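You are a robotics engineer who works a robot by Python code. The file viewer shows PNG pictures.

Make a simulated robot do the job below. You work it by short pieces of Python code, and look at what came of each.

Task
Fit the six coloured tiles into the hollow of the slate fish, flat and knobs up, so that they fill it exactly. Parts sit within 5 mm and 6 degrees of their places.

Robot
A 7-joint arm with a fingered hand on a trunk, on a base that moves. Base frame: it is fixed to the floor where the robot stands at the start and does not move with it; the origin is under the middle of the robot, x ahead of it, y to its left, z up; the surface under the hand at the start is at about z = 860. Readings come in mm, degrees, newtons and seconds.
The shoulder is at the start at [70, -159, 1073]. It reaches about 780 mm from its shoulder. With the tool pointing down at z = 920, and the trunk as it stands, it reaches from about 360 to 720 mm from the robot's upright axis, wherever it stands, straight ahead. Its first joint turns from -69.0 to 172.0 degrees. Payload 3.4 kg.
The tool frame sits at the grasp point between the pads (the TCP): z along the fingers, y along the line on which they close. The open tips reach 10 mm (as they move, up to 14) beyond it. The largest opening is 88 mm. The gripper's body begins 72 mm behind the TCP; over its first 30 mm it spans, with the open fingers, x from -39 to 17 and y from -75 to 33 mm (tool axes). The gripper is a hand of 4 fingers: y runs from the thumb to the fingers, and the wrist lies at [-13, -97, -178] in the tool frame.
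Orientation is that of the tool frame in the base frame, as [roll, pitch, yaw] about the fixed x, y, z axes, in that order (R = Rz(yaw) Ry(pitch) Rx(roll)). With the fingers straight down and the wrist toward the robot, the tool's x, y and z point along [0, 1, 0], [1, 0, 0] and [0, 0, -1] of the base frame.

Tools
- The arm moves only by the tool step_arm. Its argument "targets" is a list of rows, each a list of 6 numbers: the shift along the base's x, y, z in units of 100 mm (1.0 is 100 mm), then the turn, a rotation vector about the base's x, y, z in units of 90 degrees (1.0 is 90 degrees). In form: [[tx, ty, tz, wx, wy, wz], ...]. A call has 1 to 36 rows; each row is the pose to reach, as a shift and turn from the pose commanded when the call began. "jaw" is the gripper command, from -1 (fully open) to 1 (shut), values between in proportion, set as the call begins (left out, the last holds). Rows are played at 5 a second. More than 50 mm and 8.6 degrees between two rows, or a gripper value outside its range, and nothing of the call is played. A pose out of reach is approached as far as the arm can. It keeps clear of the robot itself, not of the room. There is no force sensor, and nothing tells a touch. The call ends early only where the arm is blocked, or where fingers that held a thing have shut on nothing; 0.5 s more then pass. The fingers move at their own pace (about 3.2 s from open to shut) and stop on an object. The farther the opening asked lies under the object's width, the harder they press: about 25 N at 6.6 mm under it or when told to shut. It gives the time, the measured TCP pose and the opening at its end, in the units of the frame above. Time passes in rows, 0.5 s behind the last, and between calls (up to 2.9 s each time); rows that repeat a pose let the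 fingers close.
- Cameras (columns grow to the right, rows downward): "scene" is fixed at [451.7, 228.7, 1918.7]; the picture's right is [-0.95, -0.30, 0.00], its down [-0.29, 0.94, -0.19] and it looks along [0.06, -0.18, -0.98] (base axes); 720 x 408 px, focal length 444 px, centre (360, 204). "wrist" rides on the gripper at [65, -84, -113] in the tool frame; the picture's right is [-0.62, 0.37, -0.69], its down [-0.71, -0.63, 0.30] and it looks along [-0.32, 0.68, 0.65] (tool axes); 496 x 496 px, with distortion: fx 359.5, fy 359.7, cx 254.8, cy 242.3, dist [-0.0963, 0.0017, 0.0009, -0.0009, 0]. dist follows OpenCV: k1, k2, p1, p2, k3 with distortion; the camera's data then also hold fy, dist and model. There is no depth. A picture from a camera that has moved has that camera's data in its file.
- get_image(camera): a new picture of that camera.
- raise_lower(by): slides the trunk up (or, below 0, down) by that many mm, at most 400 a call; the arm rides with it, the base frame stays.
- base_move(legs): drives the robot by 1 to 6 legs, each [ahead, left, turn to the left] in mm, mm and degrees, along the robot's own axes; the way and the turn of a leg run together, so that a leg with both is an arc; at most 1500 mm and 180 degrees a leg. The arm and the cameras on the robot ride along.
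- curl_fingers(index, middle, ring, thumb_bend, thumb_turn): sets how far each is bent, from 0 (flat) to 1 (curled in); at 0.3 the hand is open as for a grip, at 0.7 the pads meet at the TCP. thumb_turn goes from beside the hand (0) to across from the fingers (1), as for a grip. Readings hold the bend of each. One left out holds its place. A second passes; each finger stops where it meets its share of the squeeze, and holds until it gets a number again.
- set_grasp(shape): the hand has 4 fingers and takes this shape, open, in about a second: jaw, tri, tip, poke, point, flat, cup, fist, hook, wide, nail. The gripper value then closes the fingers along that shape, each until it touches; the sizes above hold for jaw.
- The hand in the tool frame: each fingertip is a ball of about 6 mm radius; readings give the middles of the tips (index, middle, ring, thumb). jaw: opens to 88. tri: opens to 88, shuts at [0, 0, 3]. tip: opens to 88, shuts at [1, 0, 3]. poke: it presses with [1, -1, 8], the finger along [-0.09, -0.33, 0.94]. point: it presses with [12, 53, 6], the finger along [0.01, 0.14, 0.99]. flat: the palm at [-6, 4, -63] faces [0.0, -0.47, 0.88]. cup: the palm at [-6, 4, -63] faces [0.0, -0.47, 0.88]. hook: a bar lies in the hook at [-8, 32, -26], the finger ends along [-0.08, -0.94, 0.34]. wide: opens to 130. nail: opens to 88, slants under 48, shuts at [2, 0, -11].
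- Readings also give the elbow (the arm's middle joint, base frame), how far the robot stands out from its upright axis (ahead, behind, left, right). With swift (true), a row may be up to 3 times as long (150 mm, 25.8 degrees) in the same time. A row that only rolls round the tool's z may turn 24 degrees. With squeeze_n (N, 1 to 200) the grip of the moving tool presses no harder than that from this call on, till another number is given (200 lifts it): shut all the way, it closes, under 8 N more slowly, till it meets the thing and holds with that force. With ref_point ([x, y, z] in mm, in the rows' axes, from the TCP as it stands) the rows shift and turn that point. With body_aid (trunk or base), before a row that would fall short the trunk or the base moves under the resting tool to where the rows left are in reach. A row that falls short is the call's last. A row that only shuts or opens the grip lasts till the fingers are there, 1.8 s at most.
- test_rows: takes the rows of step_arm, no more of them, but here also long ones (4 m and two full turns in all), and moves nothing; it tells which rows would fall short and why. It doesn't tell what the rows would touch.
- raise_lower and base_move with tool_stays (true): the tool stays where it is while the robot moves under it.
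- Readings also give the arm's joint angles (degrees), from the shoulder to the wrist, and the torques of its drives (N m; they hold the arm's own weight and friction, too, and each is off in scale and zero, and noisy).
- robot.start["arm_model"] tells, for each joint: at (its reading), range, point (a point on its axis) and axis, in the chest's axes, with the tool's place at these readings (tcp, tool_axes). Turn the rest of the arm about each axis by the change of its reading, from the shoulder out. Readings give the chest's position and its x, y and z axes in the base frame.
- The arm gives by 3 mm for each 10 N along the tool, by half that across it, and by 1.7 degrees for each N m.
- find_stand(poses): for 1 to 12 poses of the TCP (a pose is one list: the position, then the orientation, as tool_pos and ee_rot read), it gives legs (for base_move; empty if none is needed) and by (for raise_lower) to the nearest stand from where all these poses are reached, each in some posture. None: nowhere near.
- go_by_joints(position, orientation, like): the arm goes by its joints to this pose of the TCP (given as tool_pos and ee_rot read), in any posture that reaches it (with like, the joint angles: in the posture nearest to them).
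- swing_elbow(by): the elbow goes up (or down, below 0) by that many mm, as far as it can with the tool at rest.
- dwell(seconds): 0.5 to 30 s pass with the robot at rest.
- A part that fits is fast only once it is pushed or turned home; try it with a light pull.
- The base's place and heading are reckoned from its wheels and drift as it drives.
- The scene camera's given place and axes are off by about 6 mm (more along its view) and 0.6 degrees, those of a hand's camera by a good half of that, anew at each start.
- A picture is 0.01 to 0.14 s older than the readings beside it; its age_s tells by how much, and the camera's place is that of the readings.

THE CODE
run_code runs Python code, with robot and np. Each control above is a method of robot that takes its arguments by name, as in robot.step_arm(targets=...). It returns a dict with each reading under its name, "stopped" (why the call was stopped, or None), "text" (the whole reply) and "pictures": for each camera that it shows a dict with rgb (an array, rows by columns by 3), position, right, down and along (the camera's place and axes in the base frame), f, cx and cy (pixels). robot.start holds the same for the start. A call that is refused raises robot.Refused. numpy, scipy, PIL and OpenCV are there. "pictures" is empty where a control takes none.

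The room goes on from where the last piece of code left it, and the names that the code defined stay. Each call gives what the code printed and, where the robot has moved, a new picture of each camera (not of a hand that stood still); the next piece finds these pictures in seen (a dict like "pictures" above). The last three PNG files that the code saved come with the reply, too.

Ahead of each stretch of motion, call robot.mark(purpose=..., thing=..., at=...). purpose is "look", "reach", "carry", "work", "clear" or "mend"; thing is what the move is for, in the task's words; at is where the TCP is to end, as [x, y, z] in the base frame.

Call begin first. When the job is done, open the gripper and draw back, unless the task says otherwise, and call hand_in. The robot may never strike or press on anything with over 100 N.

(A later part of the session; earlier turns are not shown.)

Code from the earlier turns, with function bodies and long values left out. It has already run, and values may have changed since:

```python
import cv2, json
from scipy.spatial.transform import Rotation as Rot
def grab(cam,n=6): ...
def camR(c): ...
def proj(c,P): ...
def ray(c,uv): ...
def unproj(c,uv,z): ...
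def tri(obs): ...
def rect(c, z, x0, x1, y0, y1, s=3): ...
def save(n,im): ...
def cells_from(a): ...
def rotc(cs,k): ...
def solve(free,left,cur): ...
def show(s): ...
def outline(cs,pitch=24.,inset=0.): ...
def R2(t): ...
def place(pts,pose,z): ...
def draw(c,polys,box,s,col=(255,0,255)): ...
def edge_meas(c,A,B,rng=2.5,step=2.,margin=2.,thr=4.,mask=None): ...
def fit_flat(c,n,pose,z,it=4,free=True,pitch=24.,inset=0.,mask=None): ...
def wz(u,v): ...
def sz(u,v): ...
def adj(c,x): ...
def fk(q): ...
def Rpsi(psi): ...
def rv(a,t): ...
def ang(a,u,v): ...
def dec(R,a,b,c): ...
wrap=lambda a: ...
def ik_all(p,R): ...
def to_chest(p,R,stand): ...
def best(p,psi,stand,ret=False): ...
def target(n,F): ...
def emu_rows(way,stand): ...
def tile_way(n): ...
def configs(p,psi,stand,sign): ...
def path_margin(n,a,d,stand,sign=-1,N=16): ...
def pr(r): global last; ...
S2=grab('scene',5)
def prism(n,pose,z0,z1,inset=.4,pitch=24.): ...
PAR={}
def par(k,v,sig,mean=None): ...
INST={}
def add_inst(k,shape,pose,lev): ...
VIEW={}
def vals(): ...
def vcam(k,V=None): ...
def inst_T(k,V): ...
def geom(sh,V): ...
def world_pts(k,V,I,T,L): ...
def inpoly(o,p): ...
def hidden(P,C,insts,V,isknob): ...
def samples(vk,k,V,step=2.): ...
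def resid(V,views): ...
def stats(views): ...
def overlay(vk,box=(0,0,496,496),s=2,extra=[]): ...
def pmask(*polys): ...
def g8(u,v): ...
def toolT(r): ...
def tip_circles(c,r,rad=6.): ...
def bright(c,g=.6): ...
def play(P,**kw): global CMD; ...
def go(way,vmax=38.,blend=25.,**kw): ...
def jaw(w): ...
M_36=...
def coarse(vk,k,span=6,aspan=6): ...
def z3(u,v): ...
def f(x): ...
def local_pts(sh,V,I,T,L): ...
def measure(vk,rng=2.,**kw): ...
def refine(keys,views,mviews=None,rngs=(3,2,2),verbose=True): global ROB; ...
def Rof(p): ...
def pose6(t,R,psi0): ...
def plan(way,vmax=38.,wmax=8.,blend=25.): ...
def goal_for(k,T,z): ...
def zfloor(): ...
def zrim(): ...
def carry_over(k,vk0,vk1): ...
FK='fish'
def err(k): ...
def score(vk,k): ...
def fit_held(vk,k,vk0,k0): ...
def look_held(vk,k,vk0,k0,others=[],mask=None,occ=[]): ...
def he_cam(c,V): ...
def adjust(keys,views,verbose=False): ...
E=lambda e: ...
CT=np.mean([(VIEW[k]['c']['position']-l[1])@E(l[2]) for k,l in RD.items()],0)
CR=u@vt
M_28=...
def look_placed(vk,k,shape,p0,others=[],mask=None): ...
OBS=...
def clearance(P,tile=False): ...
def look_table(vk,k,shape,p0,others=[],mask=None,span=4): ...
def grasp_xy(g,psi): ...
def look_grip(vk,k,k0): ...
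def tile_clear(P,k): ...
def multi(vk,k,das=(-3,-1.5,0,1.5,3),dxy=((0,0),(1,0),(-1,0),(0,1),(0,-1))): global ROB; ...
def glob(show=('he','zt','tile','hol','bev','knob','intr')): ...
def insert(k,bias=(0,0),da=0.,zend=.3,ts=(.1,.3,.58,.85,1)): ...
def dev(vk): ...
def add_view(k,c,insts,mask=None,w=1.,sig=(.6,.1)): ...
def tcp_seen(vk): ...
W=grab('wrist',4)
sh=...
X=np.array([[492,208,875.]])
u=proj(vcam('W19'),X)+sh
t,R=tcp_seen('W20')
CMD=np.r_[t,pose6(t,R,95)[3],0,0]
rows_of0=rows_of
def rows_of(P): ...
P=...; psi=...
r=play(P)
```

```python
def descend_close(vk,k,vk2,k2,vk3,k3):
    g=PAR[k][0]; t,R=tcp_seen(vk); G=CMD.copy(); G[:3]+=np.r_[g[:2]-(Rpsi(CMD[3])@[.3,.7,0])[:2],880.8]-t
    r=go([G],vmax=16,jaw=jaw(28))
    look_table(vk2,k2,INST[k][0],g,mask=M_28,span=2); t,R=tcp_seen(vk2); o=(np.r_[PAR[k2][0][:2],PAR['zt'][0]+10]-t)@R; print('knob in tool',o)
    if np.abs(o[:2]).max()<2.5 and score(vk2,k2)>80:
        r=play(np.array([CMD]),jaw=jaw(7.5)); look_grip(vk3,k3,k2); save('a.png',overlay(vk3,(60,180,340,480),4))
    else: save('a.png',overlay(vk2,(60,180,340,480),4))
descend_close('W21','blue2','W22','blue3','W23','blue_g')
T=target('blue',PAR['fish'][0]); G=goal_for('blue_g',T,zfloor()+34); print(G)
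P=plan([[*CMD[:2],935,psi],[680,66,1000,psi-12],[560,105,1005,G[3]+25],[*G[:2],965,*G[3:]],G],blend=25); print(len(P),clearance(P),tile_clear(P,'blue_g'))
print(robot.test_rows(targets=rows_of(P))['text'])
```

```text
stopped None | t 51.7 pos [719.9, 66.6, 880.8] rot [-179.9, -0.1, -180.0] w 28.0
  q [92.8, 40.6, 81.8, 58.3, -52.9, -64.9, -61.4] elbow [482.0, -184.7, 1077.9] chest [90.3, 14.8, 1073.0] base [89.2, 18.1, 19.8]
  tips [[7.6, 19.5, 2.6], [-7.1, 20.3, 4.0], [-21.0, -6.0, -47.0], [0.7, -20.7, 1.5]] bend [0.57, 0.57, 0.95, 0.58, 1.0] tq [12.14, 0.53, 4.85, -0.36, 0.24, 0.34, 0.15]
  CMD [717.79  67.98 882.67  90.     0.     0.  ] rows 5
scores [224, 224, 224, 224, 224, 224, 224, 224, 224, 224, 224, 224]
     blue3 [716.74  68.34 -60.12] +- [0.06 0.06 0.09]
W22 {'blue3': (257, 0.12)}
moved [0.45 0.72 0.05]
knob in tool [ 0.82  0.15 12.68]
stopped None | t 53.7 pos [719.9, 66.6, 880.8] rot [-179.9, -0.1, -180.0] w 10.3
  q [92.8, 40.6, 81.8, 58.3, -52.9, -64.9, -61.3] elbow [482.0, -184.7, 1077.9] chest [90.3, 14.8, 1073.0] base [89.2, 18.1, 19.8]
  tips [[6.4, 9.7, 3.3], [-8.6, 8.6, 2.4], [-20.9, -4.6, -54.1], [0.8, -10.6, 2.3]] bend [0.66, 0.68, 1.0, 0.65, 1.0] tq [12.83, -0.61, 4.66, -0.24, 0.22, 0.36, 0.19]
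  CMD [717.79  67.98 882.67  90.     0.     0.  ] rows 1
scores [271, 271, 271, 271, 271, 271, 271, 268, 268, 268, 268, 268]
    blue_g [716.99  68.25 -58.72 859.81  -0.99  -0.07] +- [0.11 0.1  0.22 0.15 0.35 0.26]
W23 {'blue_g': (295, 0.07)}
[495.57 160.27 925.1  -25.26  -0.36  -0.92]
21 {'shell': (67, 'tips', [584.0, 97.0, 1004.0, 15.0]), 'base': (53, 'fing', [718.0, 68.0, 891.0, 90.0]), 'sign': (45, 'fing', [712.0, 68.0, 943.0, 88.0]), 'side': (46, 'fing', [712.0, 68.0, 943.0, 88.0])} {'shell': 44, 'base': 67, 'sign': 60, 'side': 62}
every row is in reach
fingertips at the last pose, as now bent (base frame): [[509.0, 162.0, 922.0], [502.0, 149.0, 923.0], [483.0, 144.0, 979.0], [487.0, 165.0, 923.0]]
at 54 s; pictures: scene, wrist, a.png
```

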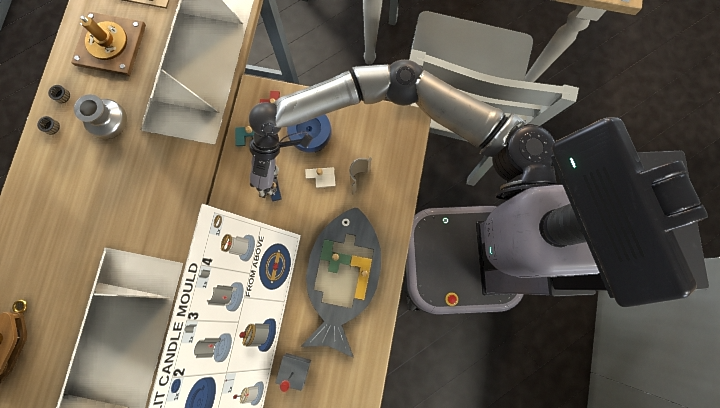

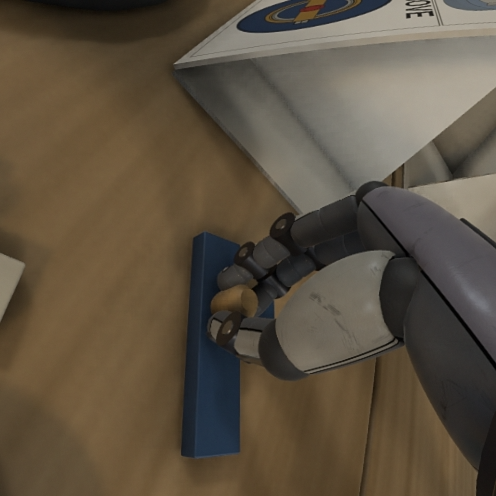

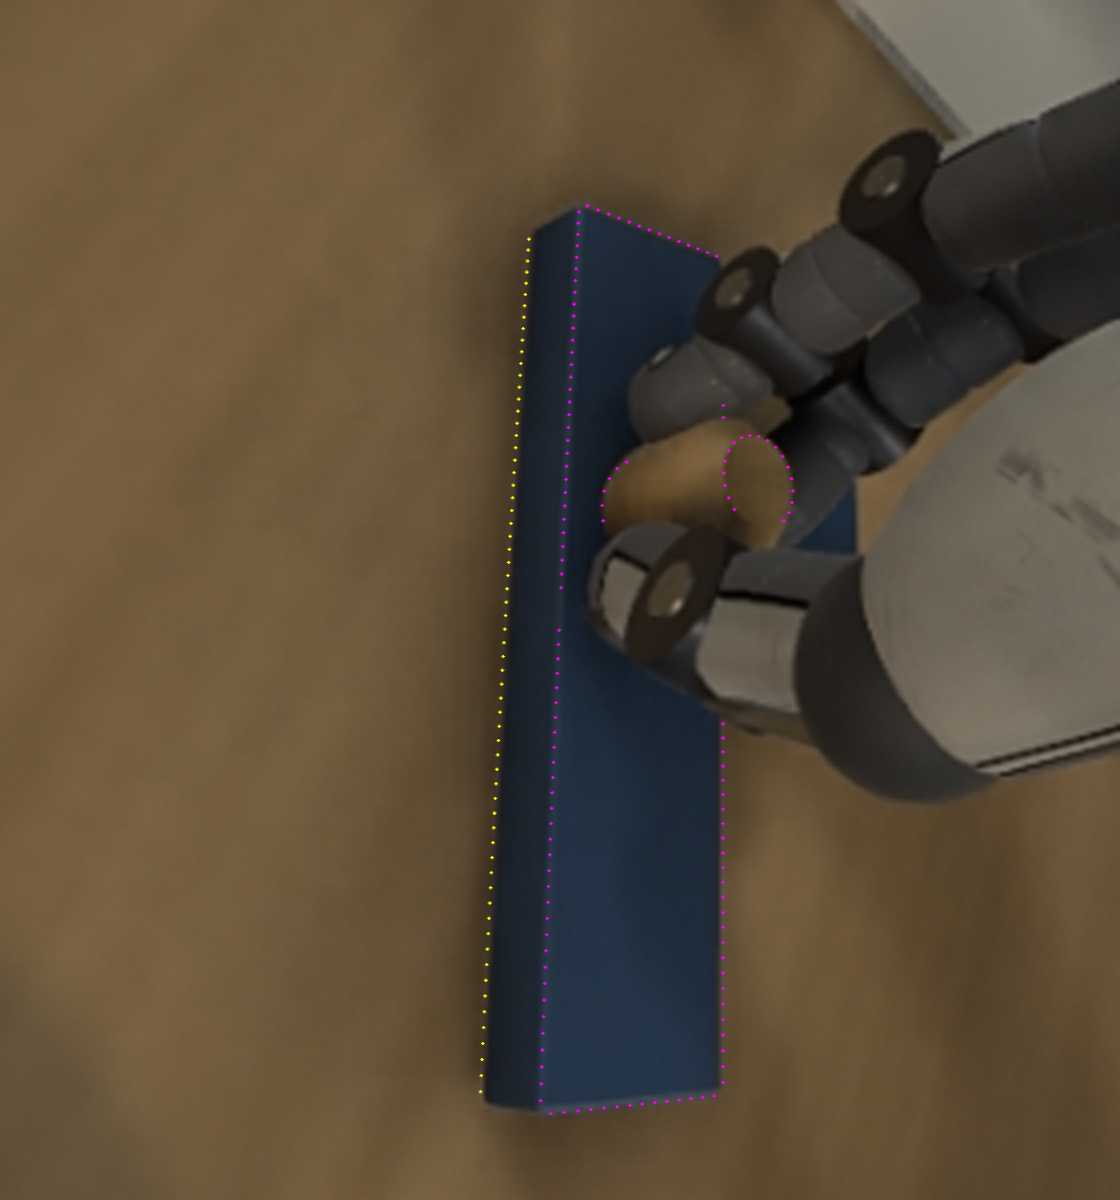

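```python
def goal_far(k,vk,z,d):
    T=target(INST[k][0],PAR[FK][0]); R,t=inst_T(k,vals()); Rg=np.eye(3); Rg[:2,:2]=R2(T[2]); D=Rg@R.T; ts,_=tcp_seen(vk)
    return pose6(np.array([T[0],T[1],z])+D@(ts-t),D@Rof(CMD),CMD[3]+d)
G=goal_far('blue_g','W23',zfloor()+19,-114); print(G)
P=plan([[*CMD[:2],935,psi],[680,66,1000,psi-12],[560,105,1005,G[3]+25],[*G[:2],965,*G[3:]],G],blend=25)
robot.mark(purpose='carry',thing='blue tile',at=[float(G[0]),float(G[1]),890])
r=play(P)
look_held('W24','blue_h','W23','blue_g',others=['green_p','yellow_p']); dev('W24')
save('a.png',overlay('W24',(0,150,340,496),3))
```

```text
[496.04 160.43 908.8  -25.26  -0.36  -0.92]
stopped None | t 58.5 pos [497.3, 159.2, 909.6] rot [179.3, 0.1, 64.8] w 8.8
  q [122.3, 14.2, 62.7, 114.5, -93.3, -89.8, 138.4] elbow [449.5, -65.8, 1212.3] chest [89.7, 15.4, 1073.9] base [89.2, 18.1, 19.8]
  tips [[6.9, 9.1, 3.7], [-7.8, 9.4, 3.0], [-20.9, -4.1, -54.4], [-1.0, -12.3, 2.4]] bend [0.68, 0.67, 1.0, 0.66, 1.0] tq [9.38, 1.66, 4.25, -2.11, -0.39, -0.19, 0.12]
  CMD [496.04 160.43 908.8  -25.26  -0.36  -0.92] rows 21
pred [ 496.19  160.62 -173.92  887.6     0.06    0.24]
scores [232, 232, 231, 230, 230, 230, 230, 230, 230, 230, 230, 230]
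    blue_h [ 495.75  160.87 -173.98  887.52    1.13   -2.27] +- [0.08 0.16 0.26 0.18 0.38 0.36]
     v_W24 [-0.06 -0.29 -0.19  0.05 -0.04 -0.09] +- [0.17 0.19 0.12 0.06 0.06 0.04]
W24 {'blue_h': (292, 0.16), 'fish': (190, 0.17), 'green_p': (346, 0.16), 'yellow_p': (263, 0.26)}
blue_h err in fish axes [-0.21 -0.76] ang -0.0 z over floor 19.27 tilt [ 1.13 -2.27]
in tool [ 0.47  0.14 23.27]
W24 seen-cmd [-0.25 -0.14  0.36] [0.03 0.28 0.18]
at 59 s; pictures: scene, wrist, a.png
```

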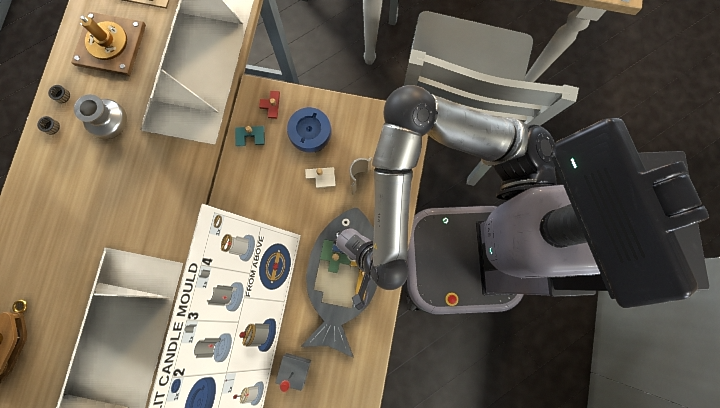

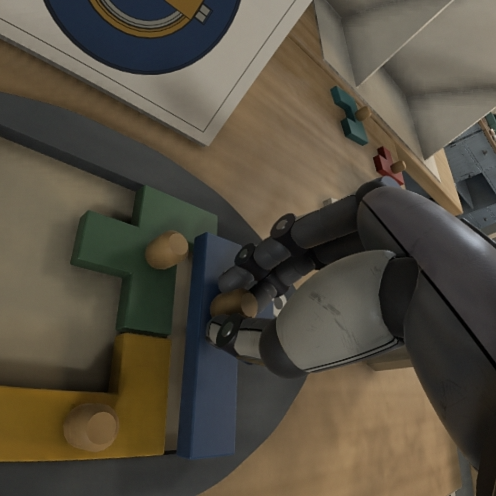

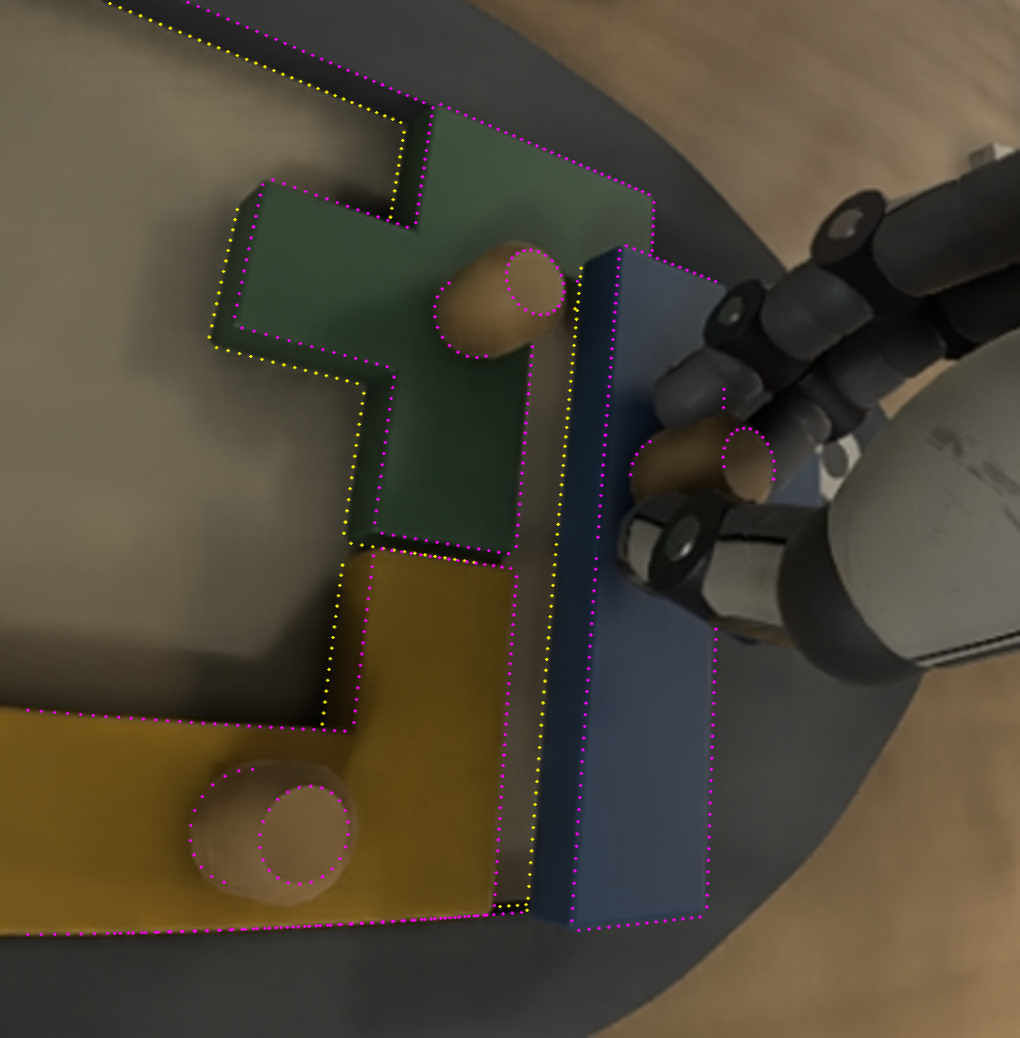

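```python
glob(); err('green_p'); err('yellow_p'); err('blue_h')
T=target('blue',PAR['fish'][0]); G=goal_for('blue_h',T,zfloor()+11.5); print(G)
r=go([G],vmax=10)
look_held('W25','blue_h2','W24','blue_h',others=['green_p','yellow_p']); dev('W25')
save('a.png',overlay('W25',(0,150,340,496),3))
```

```text
he [ 0.59  0.42 -1.49 -0.11 -0.34 -0.04]; zt [858.38]; tile [10.02  0.47]; hol [ 9.79 17.89  0.38]; bev [0.48 0.63]; knob [ 6.49 18.16  4.98]; intr [ 0.34  0.19 -3.19  0.31  0.   -0.   -0.  ]; fish [491.54 208.48 -84.  ]; 
green_p err in fish axes [-0.39  0.52] ang -0.09
yellow_p err in fish axes [-0.01 -0.62] ang 0.04
blue_h err in fish axes [-0.16 -0.76] ang 0.02 z over floor 19.23 tilt [ 1.18 -2.3 ]
[497.67 160.78 901.04 -25.26  -1.54   1.38]
stopped None | t 59.8 pos [498.7, 161.5, 901.7] rot [-178.8, 2.1, 64.9] w 9.7
  q [121.0, 13.8, 62.3, 112.3, -92.1, -89.2, 135.9] elbow [455.6, -67.9, 1208.5] chest [89.7, 15.4, 1073.9] base [89.2, 18.1, 19.8]
  tips [[8.1, 8.5, 3.0], [-8.0, 9.7, 2.1], [-21.4, -3.7, -52.3], [0.3, -11.8, 3.1]] bend [0.67, 0.68, 1.0, 0.66, 1.0] tq [9.25, 1.9, 4.4, -2.13, -0.37, -0.17, 0.15]
  CMD [497.67 160.78 901.04 -25.26  -1.54   1.38] rows 3
pred [ 496.43  161.42 -173.97  879.56    0.1     0.19]
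scores [223, 223, 223, 223, 223, 223, 223, 223, 222, 222, 221, 221]
   blue_h2 [ 496.88  161.37 -174.72  879.67   -0.65    0.48] +- [0.07 0.17 0.26 0.18 0.39 0.36]
     v_W25 [-0.25 -0.94 -1.64  0.05  0.05 -0.02] +- [0.18 0.18 0.1  0.06 0.06 0.04]
W25 {'blue_h2': (280, 0.15), 'fish': (146, 0.17), 'green_p': (363, 0.16), 'yellow_p': (270, 0.18)}
blue_h2 err in fish axes [-0.59  0.38] ang -0.72 z over floor 11.49 tilt [-0.65  0.48]
in tool [ 0.58  0.08 23.57]
W25 seen-cmd [-0.25  0.58  0.29] [0.13 0.49 0.19]
at 60 s; pictures: scene, wrist, a.png
```

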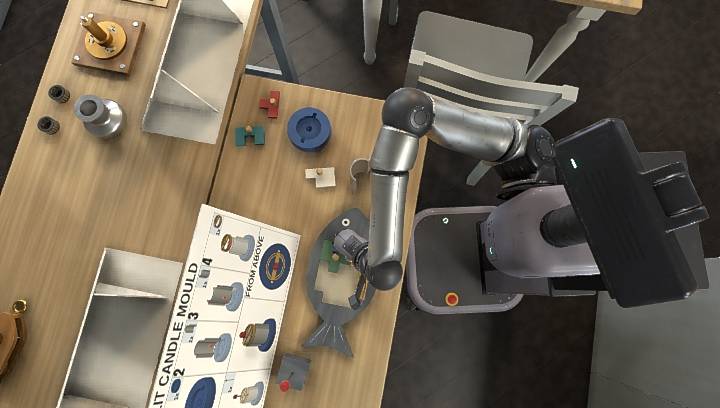

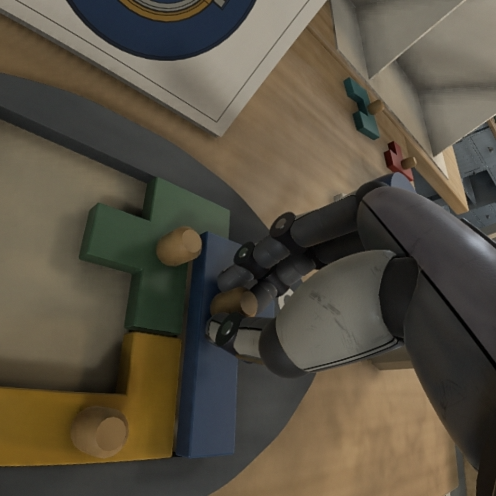

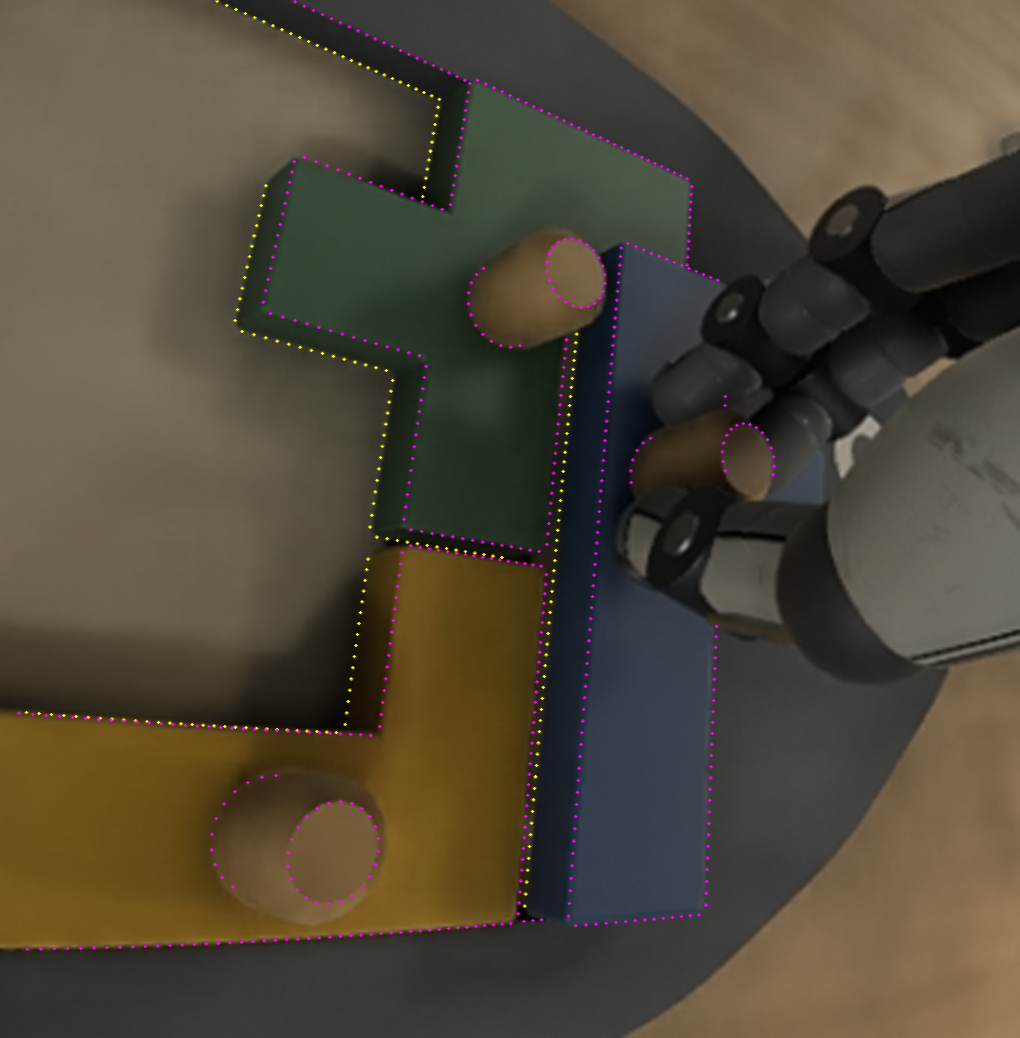

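```python
r=insert('blue_h2',(-.1,.05),zend=4.5,ts=(0,.2,.6,1))
look_held('W26','blue_h3','W25','blue_h2',others=['green_p','yellow_p']); dev('W26')
save('a.png',overlay('W26',(0,150,340,496),3))
```

```text
stopped None | t 61.2 pos [498.8, 161.8, 896.6] rot [-179.7, 1.4, 65.3] w 9.8
  q [120.8, 13.5, 61.4, 113.3, -93.6, -88.4, 137.4] elbow [454.6, -62.3, 1205.9] chest [90.5, 15.8, 1074.1] base [89.2, 18.1, 19.8]
  tips [[6.5, 9.4, 2.7], [-7.8, 8.7, 1.8], [-21.0, -3.9, -55.1], [-0.6, -10.7, 2.2]] bend [0.67, 0.68, 1.0, 0.66, 1.0] tq [8.35, 0.96, 3.07, -1.52, 0.06, -0.33, 0.05]
  CMD [497.22 160.03 894.04 -24.54  -0.9    0.89] rows 4
pred [ 496.72  161.31 -174.21  873.59   -0.24   -0.61]
scores [147, 147, 146, 146, 146, 146, 146, 146, 146, 146, 146, 146]
   blue_h3 [ 496.88  159.61 -174.23  874.     -5.27   -0.21] +- [0.07 0.23 0.31 0.19 0.44 0.43]
     v_W26 [ 0.4   0.14 -0.41  0.06 -0.04  0.07] +- [0.15 0.17 0.1  0.06 0.05 0.04]
W26 {'blue_h3': (184, 0.16), 'fish': (155, 0.12), 'green_p': (366, 0.13), 'yellow_p': (285, 0.15)}
blue_h3 err in fish axes [1.17 0.19] ang -0.23 z over floor 5.82 tilt [-5.27 -0.21]
in tool [-1.16  2.2  22.26]
W26 seen-cmd [-0.37  1.11  1.22] [-0.12 -0.12 -0.01]
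at 61 s; pictures: scene, wrist, a.png
```

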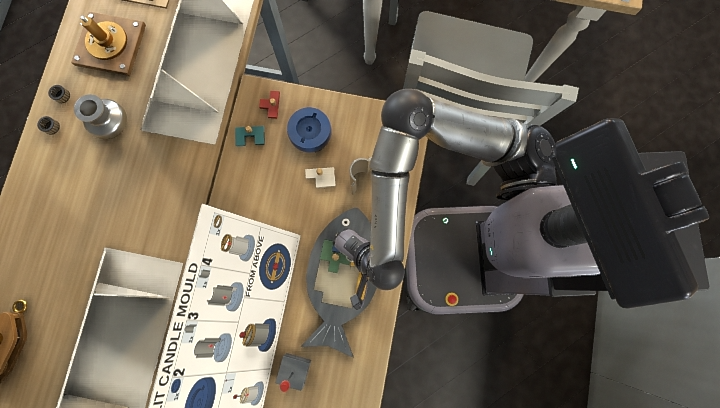

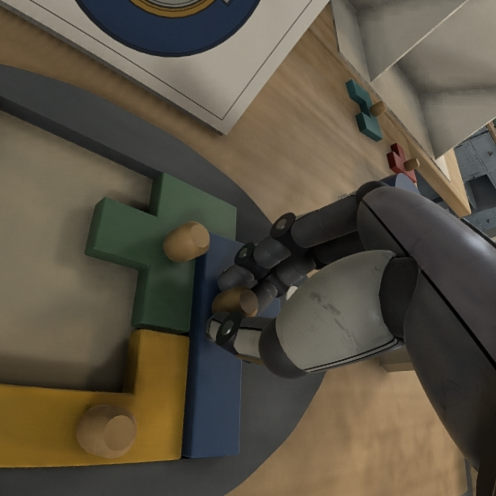

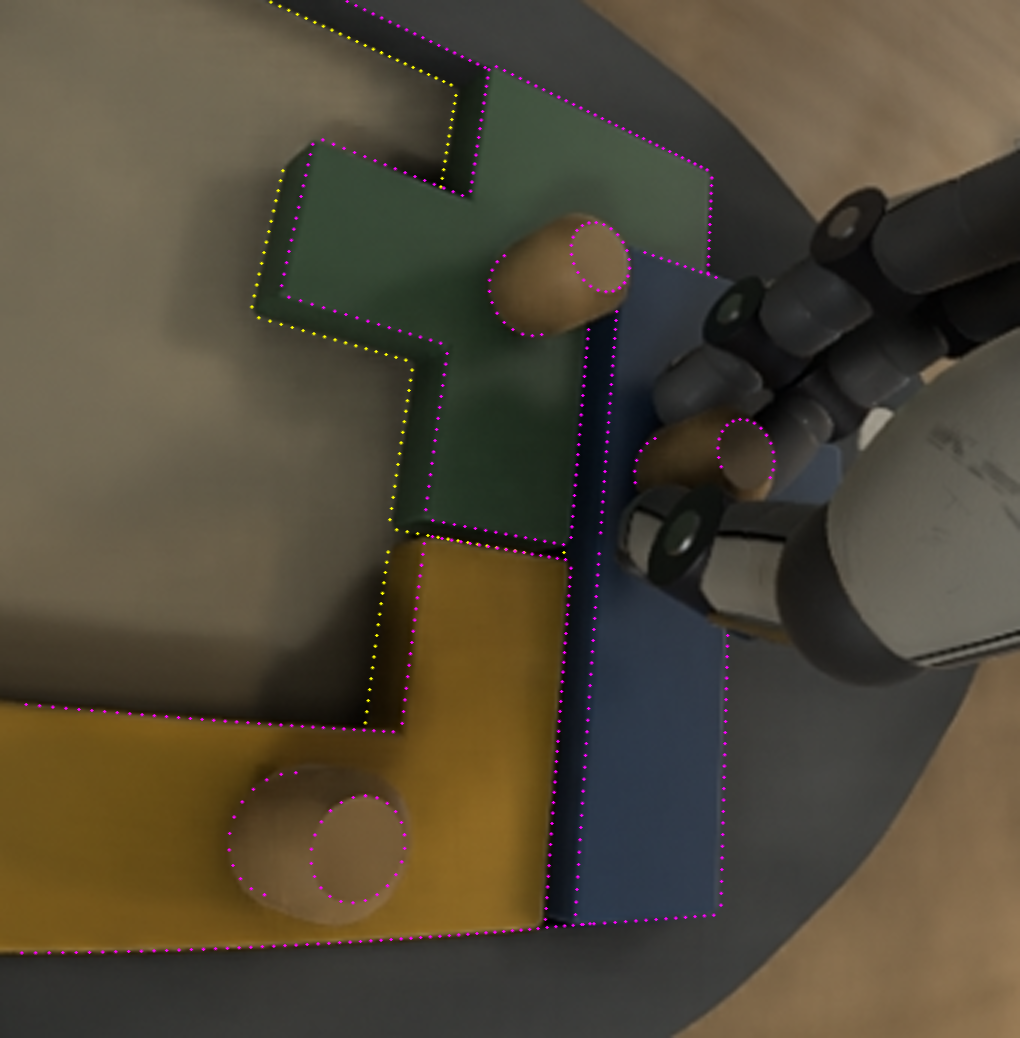

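```python
robot.mark(purpose='mend',thing='blue tile',at=[float(CMD[0]),float(CMD[1]+1),890])
G=CMD.copy(); G[2]+=1.8; G2=G.copy(); G2[:2]+=R2(PAR['fish'][0][2])@[-1.0,-.3]
r=play(np.array([G,G2]))
look_held('W27','blue_h4','W26','blue_h3',others=['green_p','yellow_p']); dev('W27')
save('a.png',overlay('W27',(100,190,340,496),4))
```

```text
stopped None | t 62.3 pos [498.9, 162.0, 896.7] rot [-179.6, 1.6, 65.2] w 9.9
  q [120.9, 13.4, 61.4, 113.1, -93.4, -88.4, 137.3] elbow [454.6, -62.3, 1205.9] chest [90.7, 15.5, 1074.0] base [89.2, 18.1, 19.8]
  tips [[6.5, 9.4, 2.7], [-6.7, 10.2, 2.0], [-20.3, -4.9, -54.3], [-1.3, -12.3, 2.2]] bend [0.67, 0.66, 1.0, 0.65, 1.0] tq [9.43, 1.07, 4.08, -2.41, -0.42, -0.13, 0.1]
  CMD [496.82 160.99 895.84 -24.54  -0.9    0.89] rows 2
pred [ 496.98  159.89 -174.28  874.03   -5.33   -0.09]
scores [143, 142, 142, 142, 141, 141, 139, 139, 139, 138, 138, 138]
   blue_h4 [ 496.29  161.18 -173.08  873.82   -1.     -0.31] +- [0.08 0.25 0.33 0.22 0.41 0.4 ]
     v_W27 [ 0.45  0.21 -0.38  0.05 -0.02  0.07] +- [0.15 0.17 0.1  0.06 0.05 0.04]
W27 {'blue_h4': (180, 0.17), 'fish': (151, 0.13), 'green_p': (367, 0.13), 'yellow_p': (288, 0.15)}
blue_h4 err in fish axes [-0.46 -0.23] ang 0.92 z over floor 5.65 tilt [-1.   -0.31]
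in tool [-0.58  0.81 22.46]
W27 seen-cmd [ 0.18  0.46 -0.55] [-0.19  0.   -0.05]
at 62 s; pictures: scene, wrist, a.png
```

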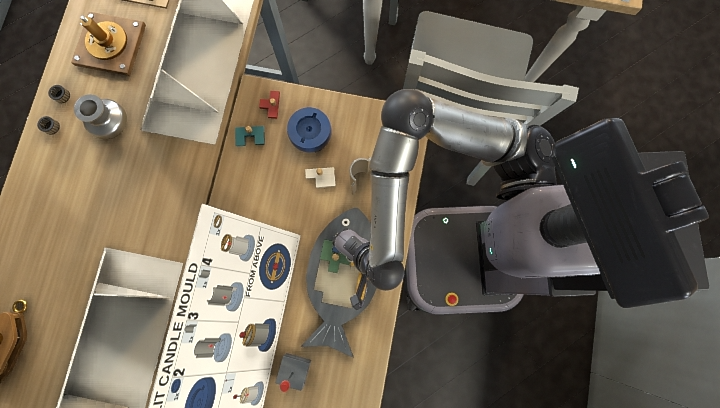

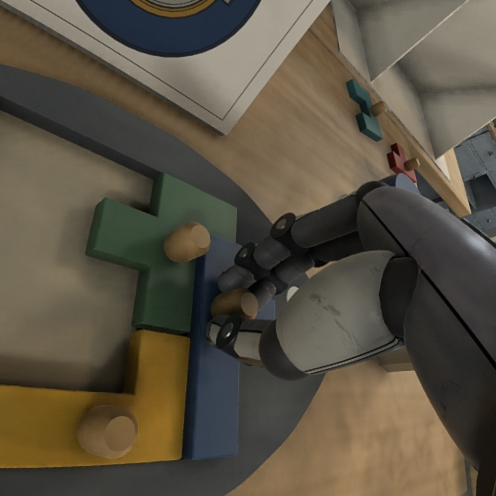

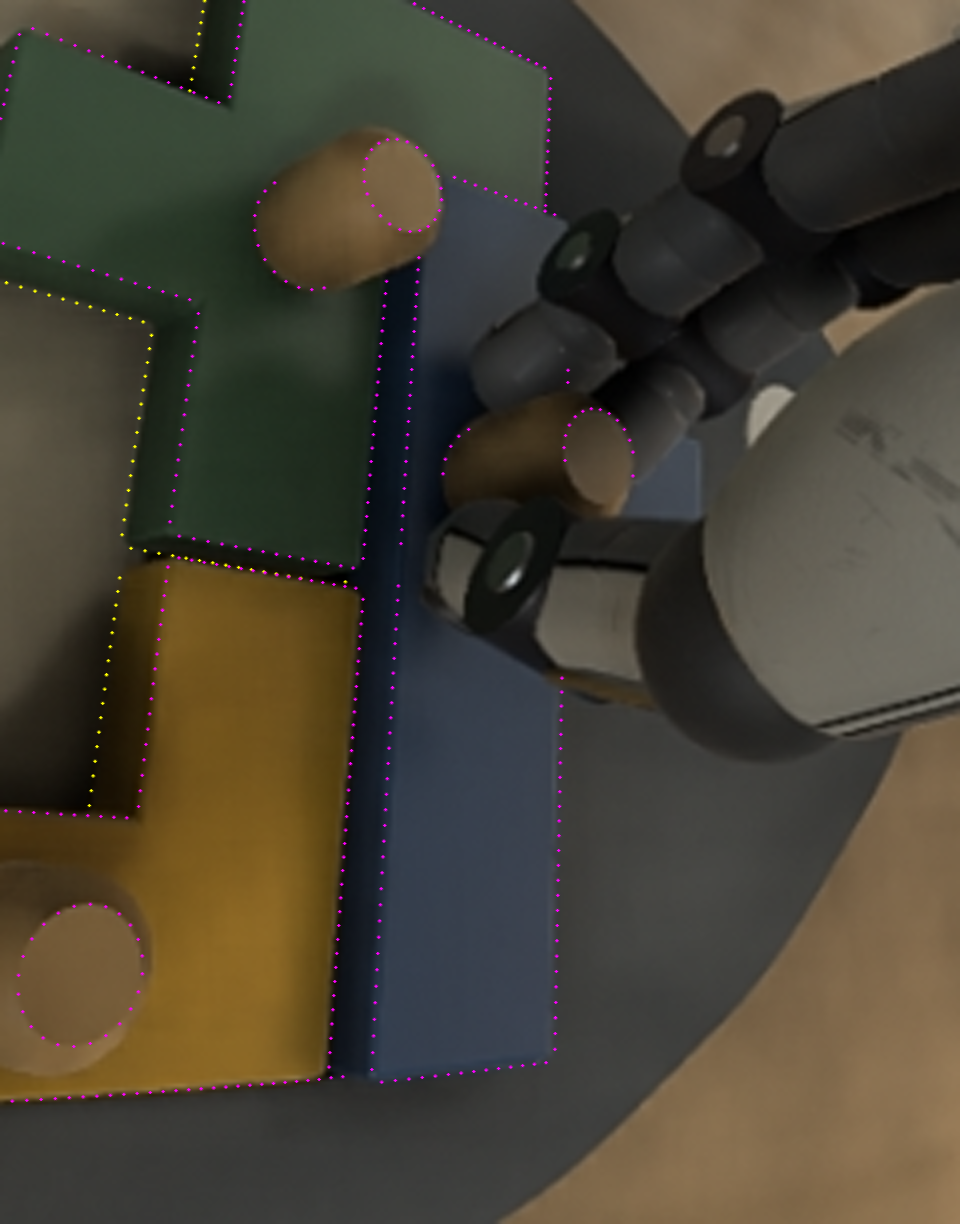

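```python
robot.mark(purpose='carry',thing='blue tile',at=[float(CMD[0]),float(CMD[1]),890])
G=CMD+[0,0,-6.2,-.5,0,0]
r=play(np.array([CMD+(G-CMD)*t for t in (.35,.75,1)]))
look_held('W28','blue_h5','W27','blue_h4',others=['green_p','yellow_p']); dev('W28')
save('a.png',overlay('W28',(100,190,340,496),4))
```

```text
stopped None | t 63.5 pos [498.8, 162.0, 889.0] rot [-179.7, 1.4, 64.8] w 9.5
  q [120.4, 13.0, 60.8, 113.0, -93.7, -88.0, 138.1] elbow [453.3, -62.1, 1203.0] chest [90.7, 15.5, 1074.1] base [89.2, 18.1, 19.8]
  tips [[6.5, 9.4, 2.7], [-6.7, 10.2, 2.0], [-20.3, -4.9, -54.3], [-1.3, -12.3, 2.2]] bend [0.68, 0.67, 1.0, 0.65, 1.0] tq [9.73, 1.87, 3.86, -1.66, -0.45, -0.1, 0.17]
  CMD [496.82 160.99 889.64 -25.04  -0.9    0.89] rows 3
pred [ 496.18  161.14 -173.52  868.39   -0.93   -0.26]
scores [133, 133, 133, 131, 130, 130, 127, 126, 125, 125, 124, 124]
   blue_h5 [ 496.24  160.91 -174.38  868.39   -1.49   -0.3 ] +- [0.07 0.25 0.33 0.2  0.46 0.41]
     v_W28 [ 0.78  0.56 -0.01  0.06 -0.12 -0.03] +- [0.14 0.15 0.09 0.05 0.05 0.04]
W28 {'blue_h5': (174, 0.18), 'fish': (180, 0.15), 'green_p': (396, 0.15), 'yellow_p': (295, 0.17)}
blue_h5 err in fish axes [-0.19 -0.31] ang -0.38 z over floor 0.22 tilt [-1.49 -0.3 ]
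in tool [-0.69  0.81 22.68]
W28 seen-cmd [0.05 0.41 0.27] [-0.13  0.09 -0.02]
at 64 s; pictures: scene, wrist, a.png
```

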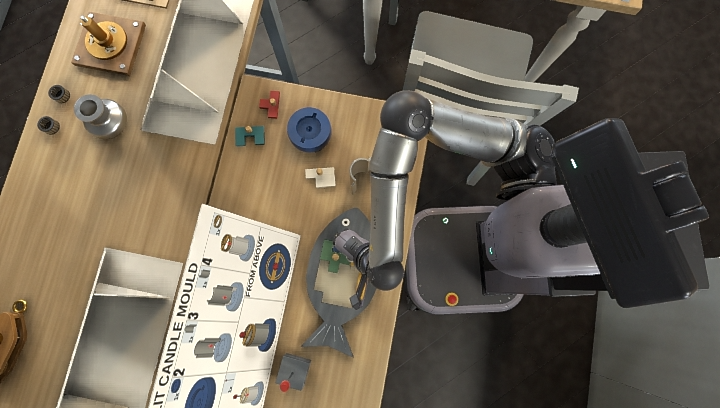

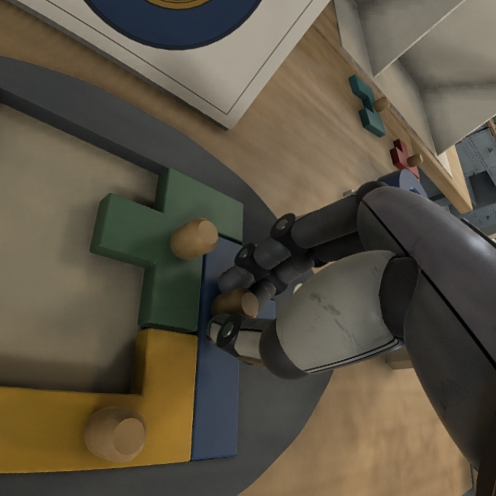

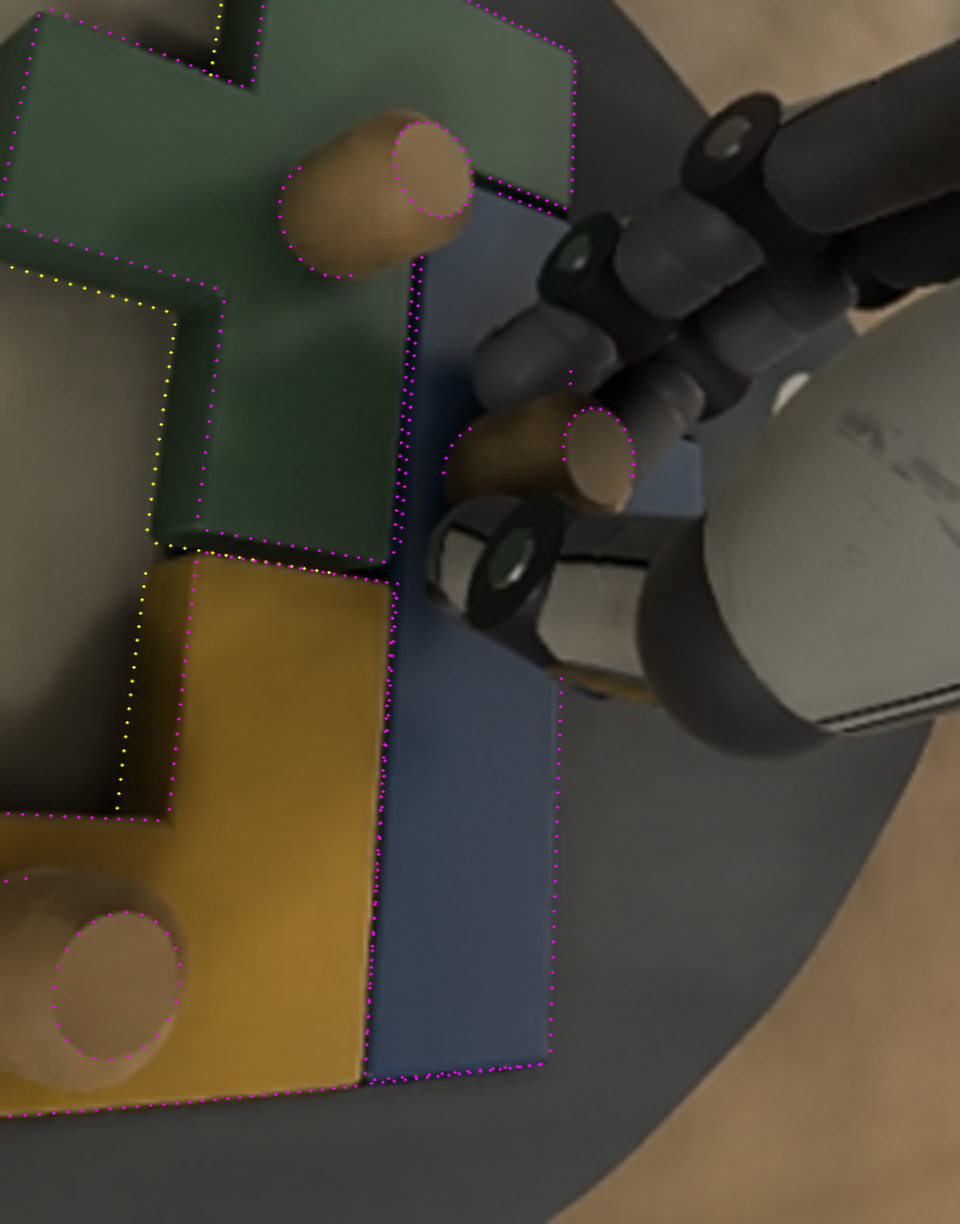

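```python
robot.mark(purpose='clear',thing='blue tile',at=[float(CMD[0]),float(CMD[1]),930])
r=play(np.array([CMD]),jaw=jaw(28))
look_placed('W29','blue_p','blue',PAR['blue_h5'][0],others=['green_p','yellow_p'])
psi=-35; g=PAR['teal'][0]; gxy=grasp_xy(g,psi); T=target('teal',PAR['fish'][0]); d=164.8
P=plan([[*CMD[:2],930,*CMD[3:]],[530,125,995,-27],[760,-20,985,psi],[*gxy,950,psi],[*gxy,909,psi]],blend=30); print(len(P),clearance(np.r_[P,[[*gxy,880,psi,0,0]]]))
test=list(P[::3])+[P[-1],[*gxy,880,psi],[*gxy,940,psi],[700,20,1000,psi+d*.3],[540,120,1000,psi+d*.7],[*T[:2],960,psi+d],[*T[:2],888,psi+d]]
print(robot.test_rows(targets=rows_of(test))['text'])
```

```text
stopped None | t 64.8 pos [498.8, 161.8, 889.0] rot [-179.7, 1.4, 64.8] w 27.4
  q [120.4, 13.0, 60.8, 113.1, -93.7, -88.0, 138.2] elbow [455.4, -63.9, 1202.8] chest [90.7, 15.5, 1074.1] base [89.2, 18.1, 19.8]
  tips [[6.9, 19.6, 3.1], [-5.8, 20.3, 3.2], [-21.0, -6.5, -46.7], [-0.5, -19.7, 2.7]] bend [0.58, 0.58, 0.96, 0.58, 1.0] tq [9.56, 1.09, 4.13, -2.01, -0.39, -0.2, 0.14]
  CMD [496.82 160.99 889.64 -25.04  -0.9    0.89] rows 1
scores [104, 94, 94, 93, 93, 93, 93, 93, 93, 93, 93, 92]
    blue_p [ 496.18  160.97 -174.03] +- [0.07 0.12 0.17]
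     v_W29 [ 0.83  0.52 -0.08  0.04 -0.09 -0.06] +- [0.14 0.15 0.1  0.05 0.05 0.04]
W29 {'blue_p': (140, 0.18), 'fish': (180, 0.17), 'green_p': (380, 0.16), 'yellow_p': (276, 0.2)}
blue_p err in fish axes [-0.27 -0.36] ang -0.03
17 {'shell': (69, 'fing', [506.0, 151.0, 948.0, -26.0]), 'base': (35, 'fing', [822.0, -49.0, 880.0, -35.0]), 'sign': (65, 'cam', [755.0, -17.0, 984.0, -35.0]), 'side': (66, 'cam', [755.0, -17.0, 984.0, -35.0])}
every row is in reach
fingertips at the last pose, as now bent (base frame): [[469.0, 290.0, 885.0], [479.0, 300.0, 885.0], [506.0, 289.0, 935.0], [499.0, 264.0, 885.0]]
at 65 s; pictures: scene, wrist
```

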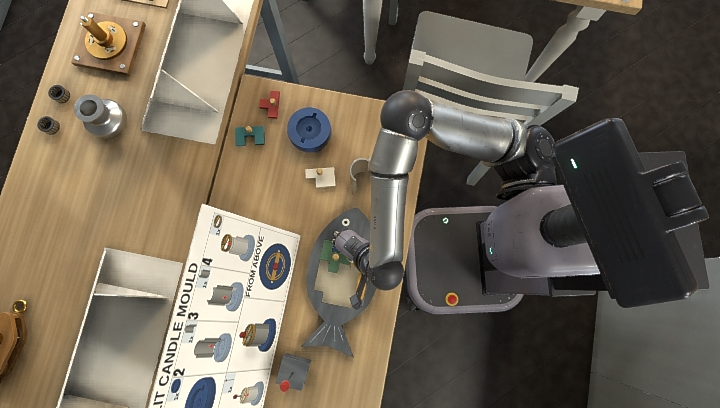

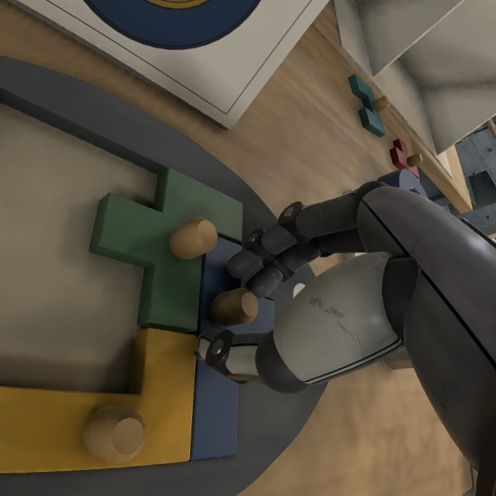

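```python
cS=vcam('S')
print(tri([(vcam('W0'),np.array([303.,171])),(cS,np.array([217.5,143]))]))
print(tri([(vcam('W0'),np.array([400.,157])),(cS,np.array([141.5,131]))]))
print(tri([(vcam('W1'),np.array([217.,49])),(vcam('W24'),np.array([356.,86])),(cS,np.array([219,113.]))]))
save('a.png',draw(S2,[],(130,0,330,190),5))
```

```text
(array([ 834.16,   69.54, 1008.34]), [array([11.7, 16.5]), array([-8.4, 13.5])])
(array([ 904.09,   56.65, 1138.03]), [array([ -6.8, -17.5]), array([ 12.2, -11.4])])
(array([913.93, -72.83, 863.84]), [array([-3.5, -0.1]), array([1.3, 0. ]), array([-0.5, -1.2])])
at 65 s; pictures: a.png
```

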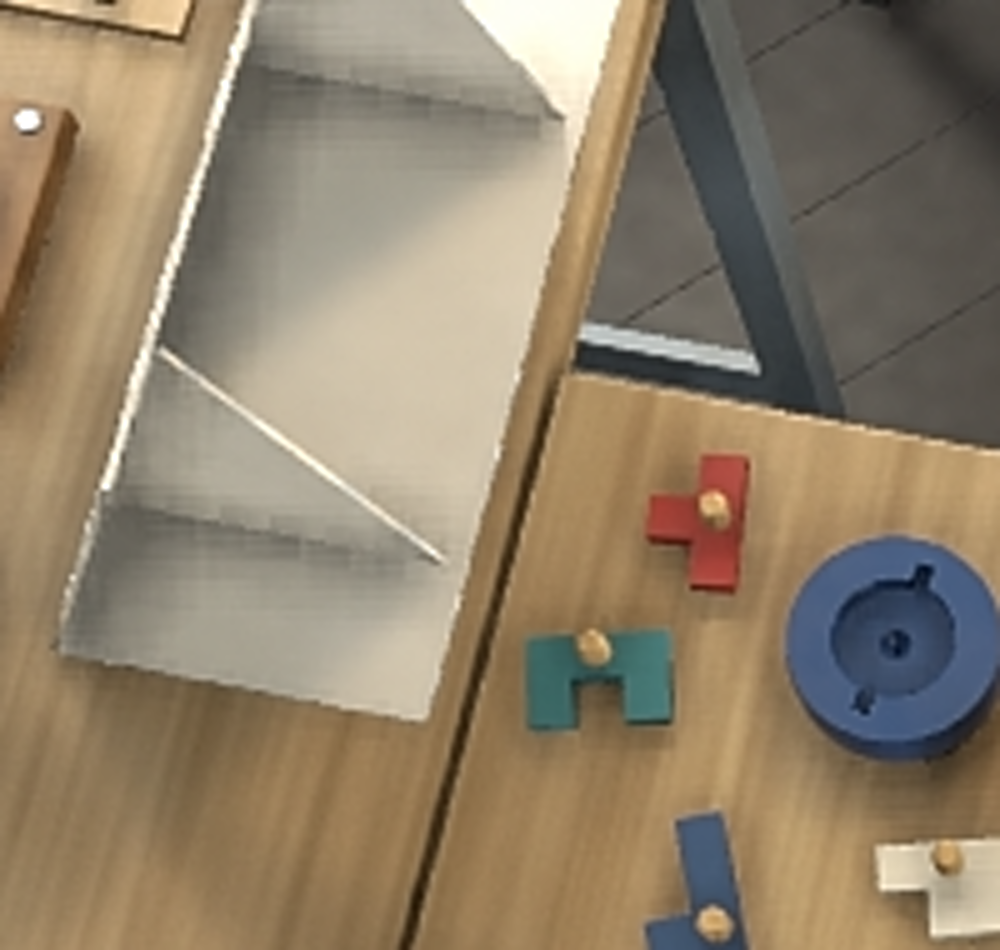

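```python
robot.mark(purpose='reach',thing='teal tile',at=[float(gxy[0]),float(gxy[1]),880])
r=play(P,jaw=jaw(36))
look_table('W30','teal2','teal',PAR['teal'][0]); dev('W30')
save('a.png',overlay('W30',(60,180,340,480),4))
```

```text
stopped None | t 68.7 pos [824.3, -51.7, 906.3] rot [-179.8, 0.0, 54.8] w 35.9
  q [106.8, 31.5, 54.6, 53.0, -99.4, -68.6, 80.1] elbow [481.4, -145.7, 1131.3] chest [90.6, 14.9, 1073.1] base [89.2, 18.1, 19.8]
  tips [[7.3, 23.8, 3.4], [-6.8, 22.9, 3.7], [-21.0, -6.5, -46.7], [-0.1, -23.7, 2.3]] bend [0.54, 0.54, 0.95, 0.54, 1.0] tq [12.93, -1.4, 3.37, -2.84, -0.42, 0.27, 0.16]
  CMD [822.01 -48.56 909.   -35.     0.     0.  ] rows 17
scores [136, 136, 136, 136, 136, 136, 136, 136, 136, 136, 136, 136]
     teal2 [ 823.32  -47.37 -159.03] +- [0.07 0.07 0.16]
W30 {'teal2': (248, 0.31)}
moved [ 1.08  0.87 -0.32]
W30 seen-cmd [ 1.78 -1.1  -1.32] [0.15 0.17 0.01]
at 69 s; pictures: scene, wrist, a.png
```

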